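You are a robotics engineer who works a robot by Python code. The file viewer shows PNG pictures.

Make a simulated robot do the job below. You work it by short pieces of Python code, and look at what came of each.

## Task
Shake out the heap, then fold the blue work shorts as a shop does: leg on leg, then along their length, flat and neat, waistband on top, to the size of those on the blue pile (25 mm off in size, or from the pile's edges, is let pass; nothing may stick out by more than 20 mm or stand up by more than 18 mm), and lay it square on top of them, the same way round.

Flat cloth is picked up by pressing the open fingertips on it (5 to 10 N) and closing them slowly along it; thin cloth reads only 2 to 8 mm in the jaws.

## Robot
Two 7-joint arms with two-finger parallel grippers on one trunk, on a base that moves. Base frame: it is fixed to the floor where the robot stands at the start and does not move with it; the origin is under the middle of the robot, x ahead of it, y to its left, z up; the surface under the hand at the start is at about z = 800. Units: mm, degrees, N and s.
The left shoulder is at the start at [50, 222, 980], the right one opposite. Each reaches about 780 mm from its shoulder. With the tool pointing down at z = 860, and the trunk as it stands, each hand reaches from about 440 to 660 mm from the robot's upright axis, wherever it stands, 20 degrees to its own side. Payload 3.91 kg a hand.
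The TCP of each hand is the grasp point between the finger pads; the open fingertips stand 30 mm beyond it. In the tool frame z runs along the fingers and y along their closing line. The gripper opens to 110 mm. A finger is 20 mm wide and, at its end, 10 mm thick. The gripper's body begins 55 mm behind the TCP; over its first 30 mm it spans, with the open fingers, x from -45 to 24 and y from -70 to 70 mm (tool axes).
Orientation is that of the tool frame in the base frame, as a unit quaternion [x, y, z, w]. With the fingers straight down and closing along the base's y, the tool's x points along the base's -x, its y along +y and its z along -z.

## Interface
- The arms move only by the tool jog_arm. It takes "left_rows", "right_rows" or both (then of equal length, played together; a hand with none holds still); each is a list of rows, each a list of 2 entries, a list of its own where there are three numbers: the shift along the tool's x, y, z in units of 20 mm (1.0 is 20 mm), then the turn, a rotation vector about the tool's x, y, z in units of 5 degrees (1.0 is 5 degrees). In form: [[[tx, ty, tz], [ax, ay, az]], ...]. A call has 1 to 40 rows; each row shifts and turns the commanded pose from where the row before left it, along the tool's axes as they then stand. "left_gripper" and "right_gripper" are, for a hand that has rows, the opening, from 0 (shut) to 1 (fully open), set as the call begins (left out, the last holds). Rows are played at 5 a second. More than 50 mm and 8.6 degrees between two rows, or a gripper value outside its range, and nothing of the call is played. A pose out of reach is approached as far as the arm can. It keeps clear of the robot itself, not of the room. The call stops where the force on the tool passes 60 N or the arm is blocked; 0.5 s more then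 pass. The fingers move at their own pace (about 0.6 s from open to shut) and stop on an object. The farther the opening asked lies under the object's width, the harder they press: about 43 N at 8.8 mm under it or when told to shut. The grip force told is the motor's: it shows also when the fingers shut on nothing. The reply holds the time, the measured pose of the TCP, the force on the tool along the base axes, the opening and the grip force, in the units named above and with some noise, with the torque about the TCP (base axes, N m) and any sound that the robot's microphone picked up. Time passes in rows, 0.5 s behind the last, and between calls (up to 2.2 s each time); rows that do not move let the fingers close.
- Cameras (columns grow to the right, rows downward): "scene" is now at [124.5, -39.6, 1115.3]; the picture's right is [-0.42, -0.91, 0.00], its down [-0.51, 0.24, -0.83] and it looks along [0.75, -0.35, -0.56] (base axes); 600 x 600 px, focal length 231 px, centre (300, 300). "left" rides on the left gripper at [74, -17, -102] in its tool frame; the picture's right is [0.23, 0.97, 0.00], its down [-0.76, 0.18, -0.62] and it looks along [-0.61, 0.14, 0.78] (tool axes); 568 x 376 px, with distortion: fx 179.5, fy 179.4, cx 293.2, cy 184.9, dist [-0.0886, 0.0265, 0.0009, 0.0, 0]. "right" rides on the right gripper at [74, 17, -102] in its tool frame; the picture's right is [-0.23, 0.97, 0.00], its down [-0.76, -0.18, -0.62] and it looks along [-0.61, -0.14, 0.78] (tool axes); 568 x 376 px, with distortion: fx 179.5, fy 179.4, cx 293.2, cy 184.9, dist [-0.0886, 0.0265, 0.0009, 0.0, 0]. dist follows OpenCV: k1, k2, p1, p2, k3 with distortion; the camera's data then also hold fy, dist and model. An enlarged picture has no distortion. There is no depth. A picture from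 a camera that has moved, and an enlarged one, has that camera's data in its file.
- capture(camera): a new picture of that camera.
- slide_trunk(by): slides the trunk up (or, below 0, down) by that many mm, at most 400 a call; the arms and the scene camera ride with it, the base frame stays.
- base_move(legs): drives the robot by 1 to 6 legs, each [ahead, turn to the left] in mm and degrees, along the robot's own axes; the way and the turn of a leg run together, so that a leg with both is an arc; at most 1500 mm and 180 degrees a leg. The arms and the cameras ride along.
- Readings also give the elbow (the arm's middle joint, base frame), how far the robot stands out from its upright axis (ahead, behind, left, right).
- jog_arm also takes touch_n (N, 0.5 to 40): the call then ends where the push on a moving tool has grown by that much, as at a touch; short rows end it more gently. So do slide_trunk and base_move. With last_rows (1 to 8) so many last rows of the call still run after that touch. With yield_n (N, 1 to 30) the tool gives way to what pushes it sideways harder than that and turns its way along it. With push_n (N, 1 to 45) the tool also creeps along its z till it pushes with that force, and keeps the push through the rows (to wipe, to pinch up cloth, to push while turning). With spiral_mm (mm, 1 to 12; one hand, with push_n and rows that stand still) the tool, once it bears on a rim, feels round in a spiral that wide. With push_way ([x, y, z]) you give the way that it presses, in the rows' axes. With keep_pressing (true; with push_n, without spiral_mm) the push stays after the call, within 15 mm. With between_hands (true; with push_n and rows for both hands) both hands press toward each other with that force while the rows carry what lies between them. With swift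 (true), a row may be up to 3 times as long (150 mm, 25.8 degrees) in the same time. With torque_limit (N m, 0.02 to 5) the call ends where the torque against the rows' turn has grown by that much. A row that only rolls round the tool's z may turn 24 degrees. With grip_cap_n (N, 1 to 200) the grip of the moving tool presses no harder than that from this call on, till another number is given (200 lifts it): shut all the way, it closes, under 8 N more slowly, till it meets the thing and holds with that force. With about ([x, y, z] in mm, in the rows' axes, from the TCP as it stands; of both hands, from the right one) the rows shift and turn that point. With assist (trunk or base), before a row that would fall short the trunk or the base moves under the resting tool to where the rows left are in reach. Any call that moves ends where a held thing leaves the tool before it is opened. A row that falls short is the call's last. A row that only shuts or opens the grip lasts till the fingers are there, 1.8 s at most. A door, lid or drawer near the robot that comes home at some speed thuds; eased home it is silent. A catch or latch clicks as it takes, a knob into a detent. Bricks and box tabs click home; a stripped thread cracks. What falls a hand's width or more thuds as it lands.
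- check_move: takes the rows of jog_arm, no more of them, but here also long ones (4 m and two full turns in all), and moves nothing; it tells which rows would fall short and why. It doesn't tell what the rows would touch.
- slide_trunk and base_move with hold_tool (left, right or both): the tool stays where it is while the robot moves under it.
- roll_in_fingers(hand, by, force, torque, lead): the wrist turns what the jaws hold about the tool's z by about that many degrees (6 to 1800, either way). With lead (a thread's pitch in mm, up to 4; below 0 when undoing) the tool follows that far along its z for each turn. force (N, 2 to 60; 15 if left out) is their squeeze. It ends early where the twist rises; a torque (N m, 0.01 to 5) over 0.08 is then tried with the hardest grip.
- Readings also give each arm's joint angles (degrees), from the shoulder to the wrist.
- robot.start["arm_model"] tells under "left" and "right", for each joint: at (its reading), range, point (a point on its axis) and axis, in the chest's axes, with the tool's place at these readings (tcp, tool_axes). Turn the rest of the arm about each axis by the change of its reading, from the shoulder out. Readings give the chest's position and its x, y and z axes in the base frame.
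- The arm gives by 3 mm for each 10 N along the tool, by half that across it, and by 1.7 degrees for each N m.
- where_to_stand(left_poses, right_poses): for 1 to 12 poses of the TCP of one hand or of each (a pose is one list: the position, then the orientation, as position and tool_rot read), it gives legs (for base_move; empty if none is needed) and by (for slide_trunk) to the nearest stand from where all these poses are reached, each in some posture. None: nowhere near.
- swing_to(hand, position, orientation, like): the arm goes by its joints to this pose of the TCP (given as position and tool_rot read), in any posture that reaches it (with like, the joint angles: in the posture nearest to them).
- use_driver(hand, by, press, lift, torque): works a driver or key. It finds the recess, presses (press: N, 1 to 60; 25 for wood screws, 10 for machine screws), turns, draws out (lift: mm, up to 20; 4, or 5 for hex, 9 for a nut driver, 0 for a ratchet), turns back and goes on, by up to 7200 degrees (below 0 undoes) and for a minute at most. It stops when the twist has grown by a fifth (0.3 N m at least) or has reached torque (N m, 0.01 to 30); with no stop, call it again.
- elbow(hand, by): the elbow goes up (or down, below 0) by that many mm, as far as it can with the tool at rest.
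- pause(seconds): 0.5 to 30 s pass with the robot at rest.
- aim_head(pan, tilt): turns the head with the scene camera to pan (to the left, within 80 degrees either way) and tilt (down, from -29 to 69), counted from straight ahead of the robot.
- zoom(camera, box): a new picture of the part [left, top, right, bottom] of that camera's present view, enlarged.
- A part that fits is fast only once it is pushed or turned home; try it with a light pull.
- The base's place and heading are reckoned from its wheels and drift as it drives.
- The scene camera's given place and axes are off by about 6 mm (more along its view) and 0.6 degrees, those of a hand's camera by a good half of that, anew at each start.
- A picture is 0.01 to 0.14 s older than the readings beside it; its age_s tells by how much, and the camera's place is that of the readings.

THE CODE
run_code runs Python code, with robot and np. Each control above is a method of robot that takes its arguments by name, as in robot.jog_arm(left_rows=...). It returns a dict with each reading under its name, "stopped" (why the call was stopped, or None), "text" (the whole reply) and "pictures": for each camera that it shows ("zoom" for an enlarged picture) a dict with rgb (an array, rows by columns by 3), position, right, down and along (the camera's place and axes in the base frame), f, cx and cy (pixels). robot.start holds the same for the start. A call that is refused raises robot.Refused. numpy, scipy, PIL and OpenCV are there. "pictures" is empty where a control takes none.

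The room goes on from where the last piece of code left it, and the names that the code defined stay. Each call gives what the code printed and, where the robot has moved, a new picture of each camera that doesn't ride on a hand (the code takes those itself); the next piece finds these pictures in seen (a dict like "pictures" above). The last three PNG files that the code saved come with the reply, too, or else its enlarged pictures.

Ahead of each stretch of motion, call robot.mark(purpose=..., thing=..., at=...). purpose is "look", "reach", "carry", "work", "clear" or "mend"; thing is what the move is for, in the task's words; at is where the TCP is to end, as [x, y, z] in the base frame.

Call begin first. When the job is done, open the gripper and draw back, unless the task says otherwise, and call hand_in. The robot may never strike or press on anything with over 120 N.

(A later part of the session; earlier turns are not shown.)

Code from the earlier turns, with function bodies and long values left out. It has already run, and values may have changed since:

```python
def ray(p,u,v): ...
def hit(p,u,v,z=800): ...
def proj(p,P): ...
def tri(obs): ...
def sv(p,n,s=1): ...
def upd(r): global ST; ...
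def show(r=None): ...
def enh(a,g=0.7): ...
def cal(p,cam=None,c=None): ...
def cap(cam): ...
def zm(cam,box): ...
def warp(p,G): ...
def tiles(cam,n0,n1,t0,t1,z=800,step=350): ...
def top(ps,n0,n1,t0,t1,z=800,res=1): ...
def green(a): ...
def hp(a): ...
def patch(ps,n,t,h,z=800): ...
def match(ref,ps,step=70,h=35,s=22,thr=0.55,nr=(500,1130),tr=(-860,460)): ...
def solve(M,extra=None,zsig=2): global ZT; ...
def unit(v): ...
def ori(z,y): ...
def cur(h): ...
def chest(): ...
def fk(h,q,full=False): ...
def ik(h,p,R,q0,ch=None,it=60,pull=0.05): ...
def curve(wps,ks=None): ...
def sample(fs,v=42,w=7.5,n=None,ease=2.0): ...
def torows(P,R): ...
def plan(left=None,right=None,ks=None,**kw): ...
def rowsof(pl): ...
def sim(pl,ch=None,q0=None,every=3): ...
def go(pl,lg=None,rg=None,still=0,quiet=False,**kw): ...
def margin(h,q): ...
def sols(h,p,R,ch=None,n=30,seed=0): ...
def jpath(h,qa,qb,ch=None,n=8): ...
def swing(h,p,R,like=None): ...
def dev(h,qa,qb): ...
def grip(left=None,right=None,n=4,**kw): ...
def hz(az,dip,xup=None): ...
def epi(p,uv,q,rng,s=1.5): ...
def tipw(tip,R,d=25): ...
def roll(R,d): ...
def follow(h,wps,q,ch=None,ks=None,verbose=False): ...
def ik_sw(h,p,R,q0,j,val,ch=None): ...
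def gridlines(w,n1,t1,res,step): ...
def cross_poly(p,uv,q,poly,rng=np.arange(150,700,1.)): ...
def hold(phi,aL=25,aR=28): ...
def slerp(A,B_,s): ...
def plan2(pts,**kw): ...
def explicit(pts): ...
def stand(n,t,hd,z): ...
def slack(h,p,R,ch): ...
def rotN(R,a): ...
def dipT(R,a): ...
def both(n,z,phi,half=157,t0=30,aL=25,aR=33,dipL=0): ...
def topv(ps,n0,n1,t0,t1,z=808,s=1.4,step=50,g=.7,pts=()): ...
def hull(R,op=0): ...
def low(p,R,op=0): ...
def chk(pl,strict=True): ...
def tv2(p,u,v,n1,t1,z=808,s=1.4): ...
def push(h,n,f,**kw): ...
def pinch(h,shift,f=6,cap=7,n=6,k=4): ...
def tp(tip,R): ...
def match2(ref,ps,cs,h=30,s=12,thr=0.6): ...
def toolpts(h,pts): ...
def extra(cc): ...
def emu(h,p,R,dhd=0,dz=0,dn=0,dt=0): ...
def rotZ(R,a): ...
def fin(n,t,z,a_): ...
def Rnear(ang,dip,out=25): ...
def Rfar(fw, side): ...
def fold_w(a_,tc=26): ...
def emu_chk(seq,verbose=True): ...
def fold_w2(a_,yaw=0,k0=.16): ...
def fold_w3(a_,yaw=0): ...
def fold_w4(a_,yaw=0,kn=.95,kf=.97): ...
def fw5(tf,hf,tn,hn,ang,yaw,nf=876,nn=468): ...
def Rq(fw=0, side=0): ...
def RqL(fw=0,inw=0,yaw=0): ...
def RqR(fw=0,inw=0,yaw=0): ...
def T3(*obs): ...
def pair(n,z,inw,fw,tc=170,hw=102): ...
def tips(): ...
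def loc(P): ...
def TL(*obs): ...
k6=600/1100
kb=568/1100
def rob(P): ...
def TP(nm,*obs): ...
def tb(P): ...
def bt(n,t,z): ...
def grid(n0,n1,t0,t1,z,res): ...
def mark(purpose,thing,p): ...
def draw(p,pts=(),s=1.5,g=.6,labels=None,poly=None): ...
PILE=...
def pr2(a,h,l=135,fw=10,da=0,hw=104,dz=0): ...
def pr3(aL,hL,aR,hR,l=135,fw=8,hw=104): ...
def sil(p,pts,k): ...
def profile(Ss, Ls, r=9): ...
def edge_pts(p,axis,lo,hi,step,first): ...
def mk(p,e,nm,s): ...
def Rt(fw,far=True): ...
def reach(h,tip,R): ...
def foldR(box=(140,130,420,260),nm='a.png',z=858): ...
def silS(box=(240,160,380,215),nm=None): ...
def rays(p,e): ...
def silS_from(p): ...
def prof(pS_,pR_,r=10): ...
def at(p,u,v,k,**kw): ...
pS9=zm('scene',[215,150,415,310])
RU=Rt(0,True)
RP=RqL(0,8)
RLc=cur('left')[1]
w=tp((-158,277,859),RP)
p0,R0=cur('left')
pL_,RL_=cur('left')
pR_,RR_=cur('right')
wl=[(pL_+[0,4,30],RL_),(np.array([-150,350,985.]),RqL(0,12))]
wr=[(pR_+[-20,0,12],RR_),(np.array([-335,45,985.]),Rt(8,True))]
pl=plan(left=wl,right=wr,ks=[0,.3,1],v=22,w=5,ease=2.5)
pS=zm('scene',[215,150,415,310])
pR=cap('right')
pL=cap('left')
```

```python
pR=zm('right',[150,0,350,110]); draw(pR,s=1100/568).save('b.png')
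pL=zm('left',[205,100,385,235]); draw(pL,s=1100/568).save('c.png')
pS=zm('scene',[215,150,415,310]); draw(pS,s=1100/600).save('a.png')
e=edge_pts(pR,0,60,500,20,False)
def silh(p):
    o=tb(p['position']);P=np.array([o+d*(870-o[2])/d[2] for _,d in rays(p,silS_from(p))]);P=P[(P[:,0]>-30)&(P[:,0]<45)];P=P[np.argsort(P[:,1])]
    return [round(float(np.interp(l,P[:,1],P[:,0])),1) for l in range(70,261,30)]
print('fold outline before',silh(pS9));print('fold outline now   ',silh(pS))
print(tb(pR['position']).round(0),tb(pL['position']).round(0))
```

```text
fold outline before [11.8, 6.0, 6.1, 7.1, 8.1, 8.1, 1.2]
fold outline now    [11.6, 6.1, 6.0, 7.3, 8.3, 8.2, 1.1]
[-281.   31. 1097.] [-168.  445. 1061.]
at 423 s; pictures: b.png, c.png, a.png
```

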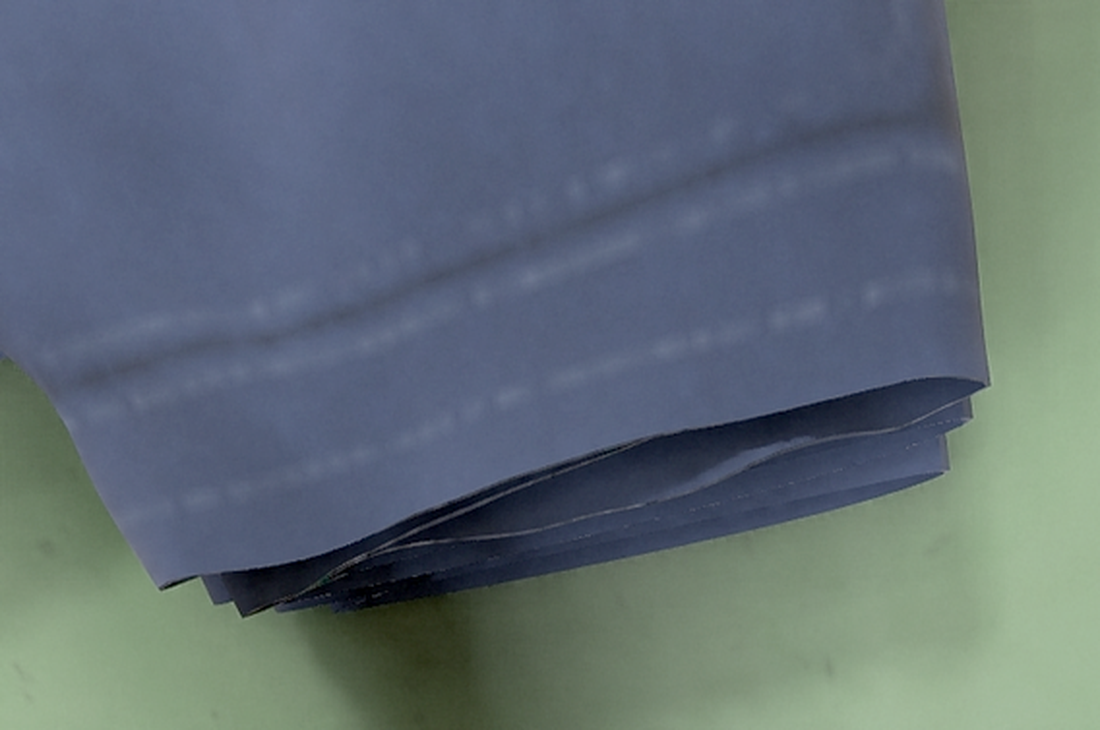

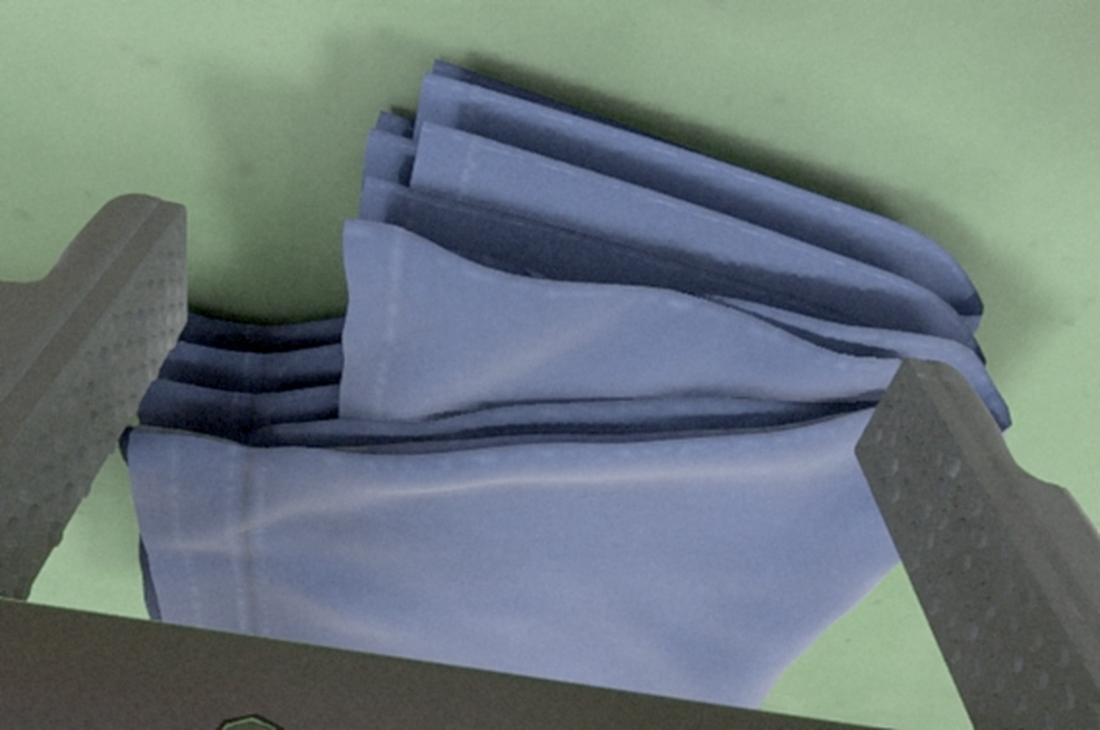

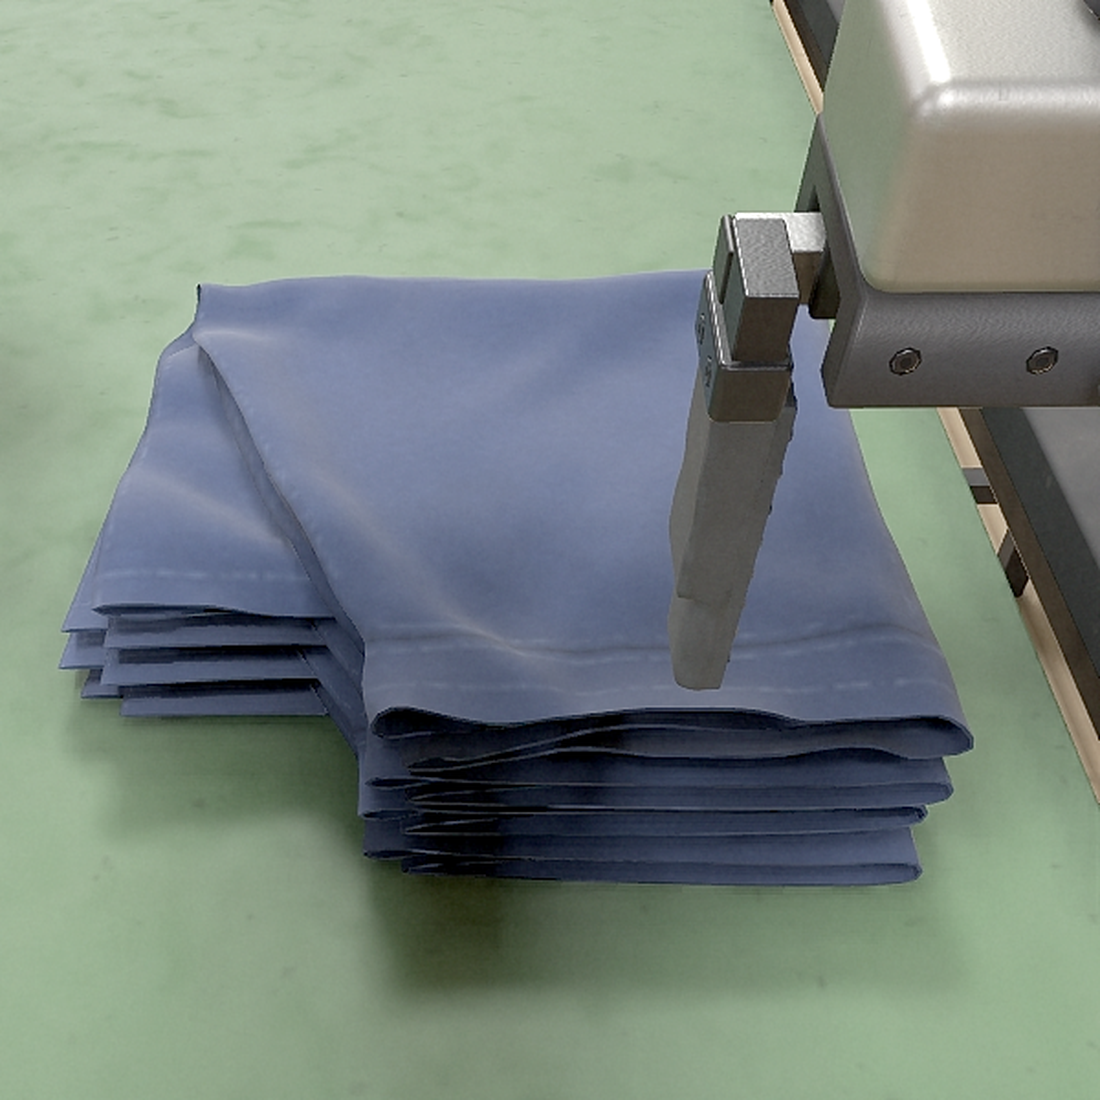

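```python
print('lower waist edge',[at(pR,u,v,kb,z=851)[:2] for u,v in((245,616),(380,552),(510,537),(660,503),(790,447),(900,428),(965,401))])
print('upper waist edge',[at(pR,u,v,kb,z=863)[:2] for u,v in((163,588),(300,557),(500,478),(700,428),(900,381),(988,385))])
print('hem corner',T3((pL,344*kb,221*kb),(pS,93*k6,608*k6)))
print('waist right corner',T3((pR,988*kb,385*kb),(pS,972*k6,743*k6)))
print('waistband top',[at(pS,u,v,k6,a=-259) for u,v in((400,707),(500,724),(650,708),(800,724),(930,715))])
print('fingertips',[t.round(0) for t in tips()])
```

```text
lower waist edge [array([-267.7,  176.6]), array([-262.5,  137.2]), array([-266.5,  105.5]), array([-268. ,   68.9]), array([-264.3,   37.3]), array([-266.3,   12.9]), array([-264.8,   -1.6])]
upper waist edge [array([-258.7,  185.5]), array([-260.2,  150.6]), array([-256.3,   99.9]), array([-257.6,   54.8]), array([-259.2,   12.5]), array([-263.9,   -4.9])]
hem corner (array([-194.,  286.,  856.]), array([1., 1.]))
waist right corner (array([-264.,   -6.,  858.]), array([0.1, 0.1]))
waistband top [array([-259. ,  176.3,  871. ]), array([-259. ,  145. ,  863.4]), array([-259. ,   98.2,  869.8]), array([-259. ,   49.7,  862.4]), array([-259. ,    9.3,  866. ])]
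fingertips [array([-149.,  346.,  952.]), array([-331.,   46.,  955.])]
at 423 s; pictures: none, as the robot has not moved
```

Request:
hand_in()

```text
Handed in.
```

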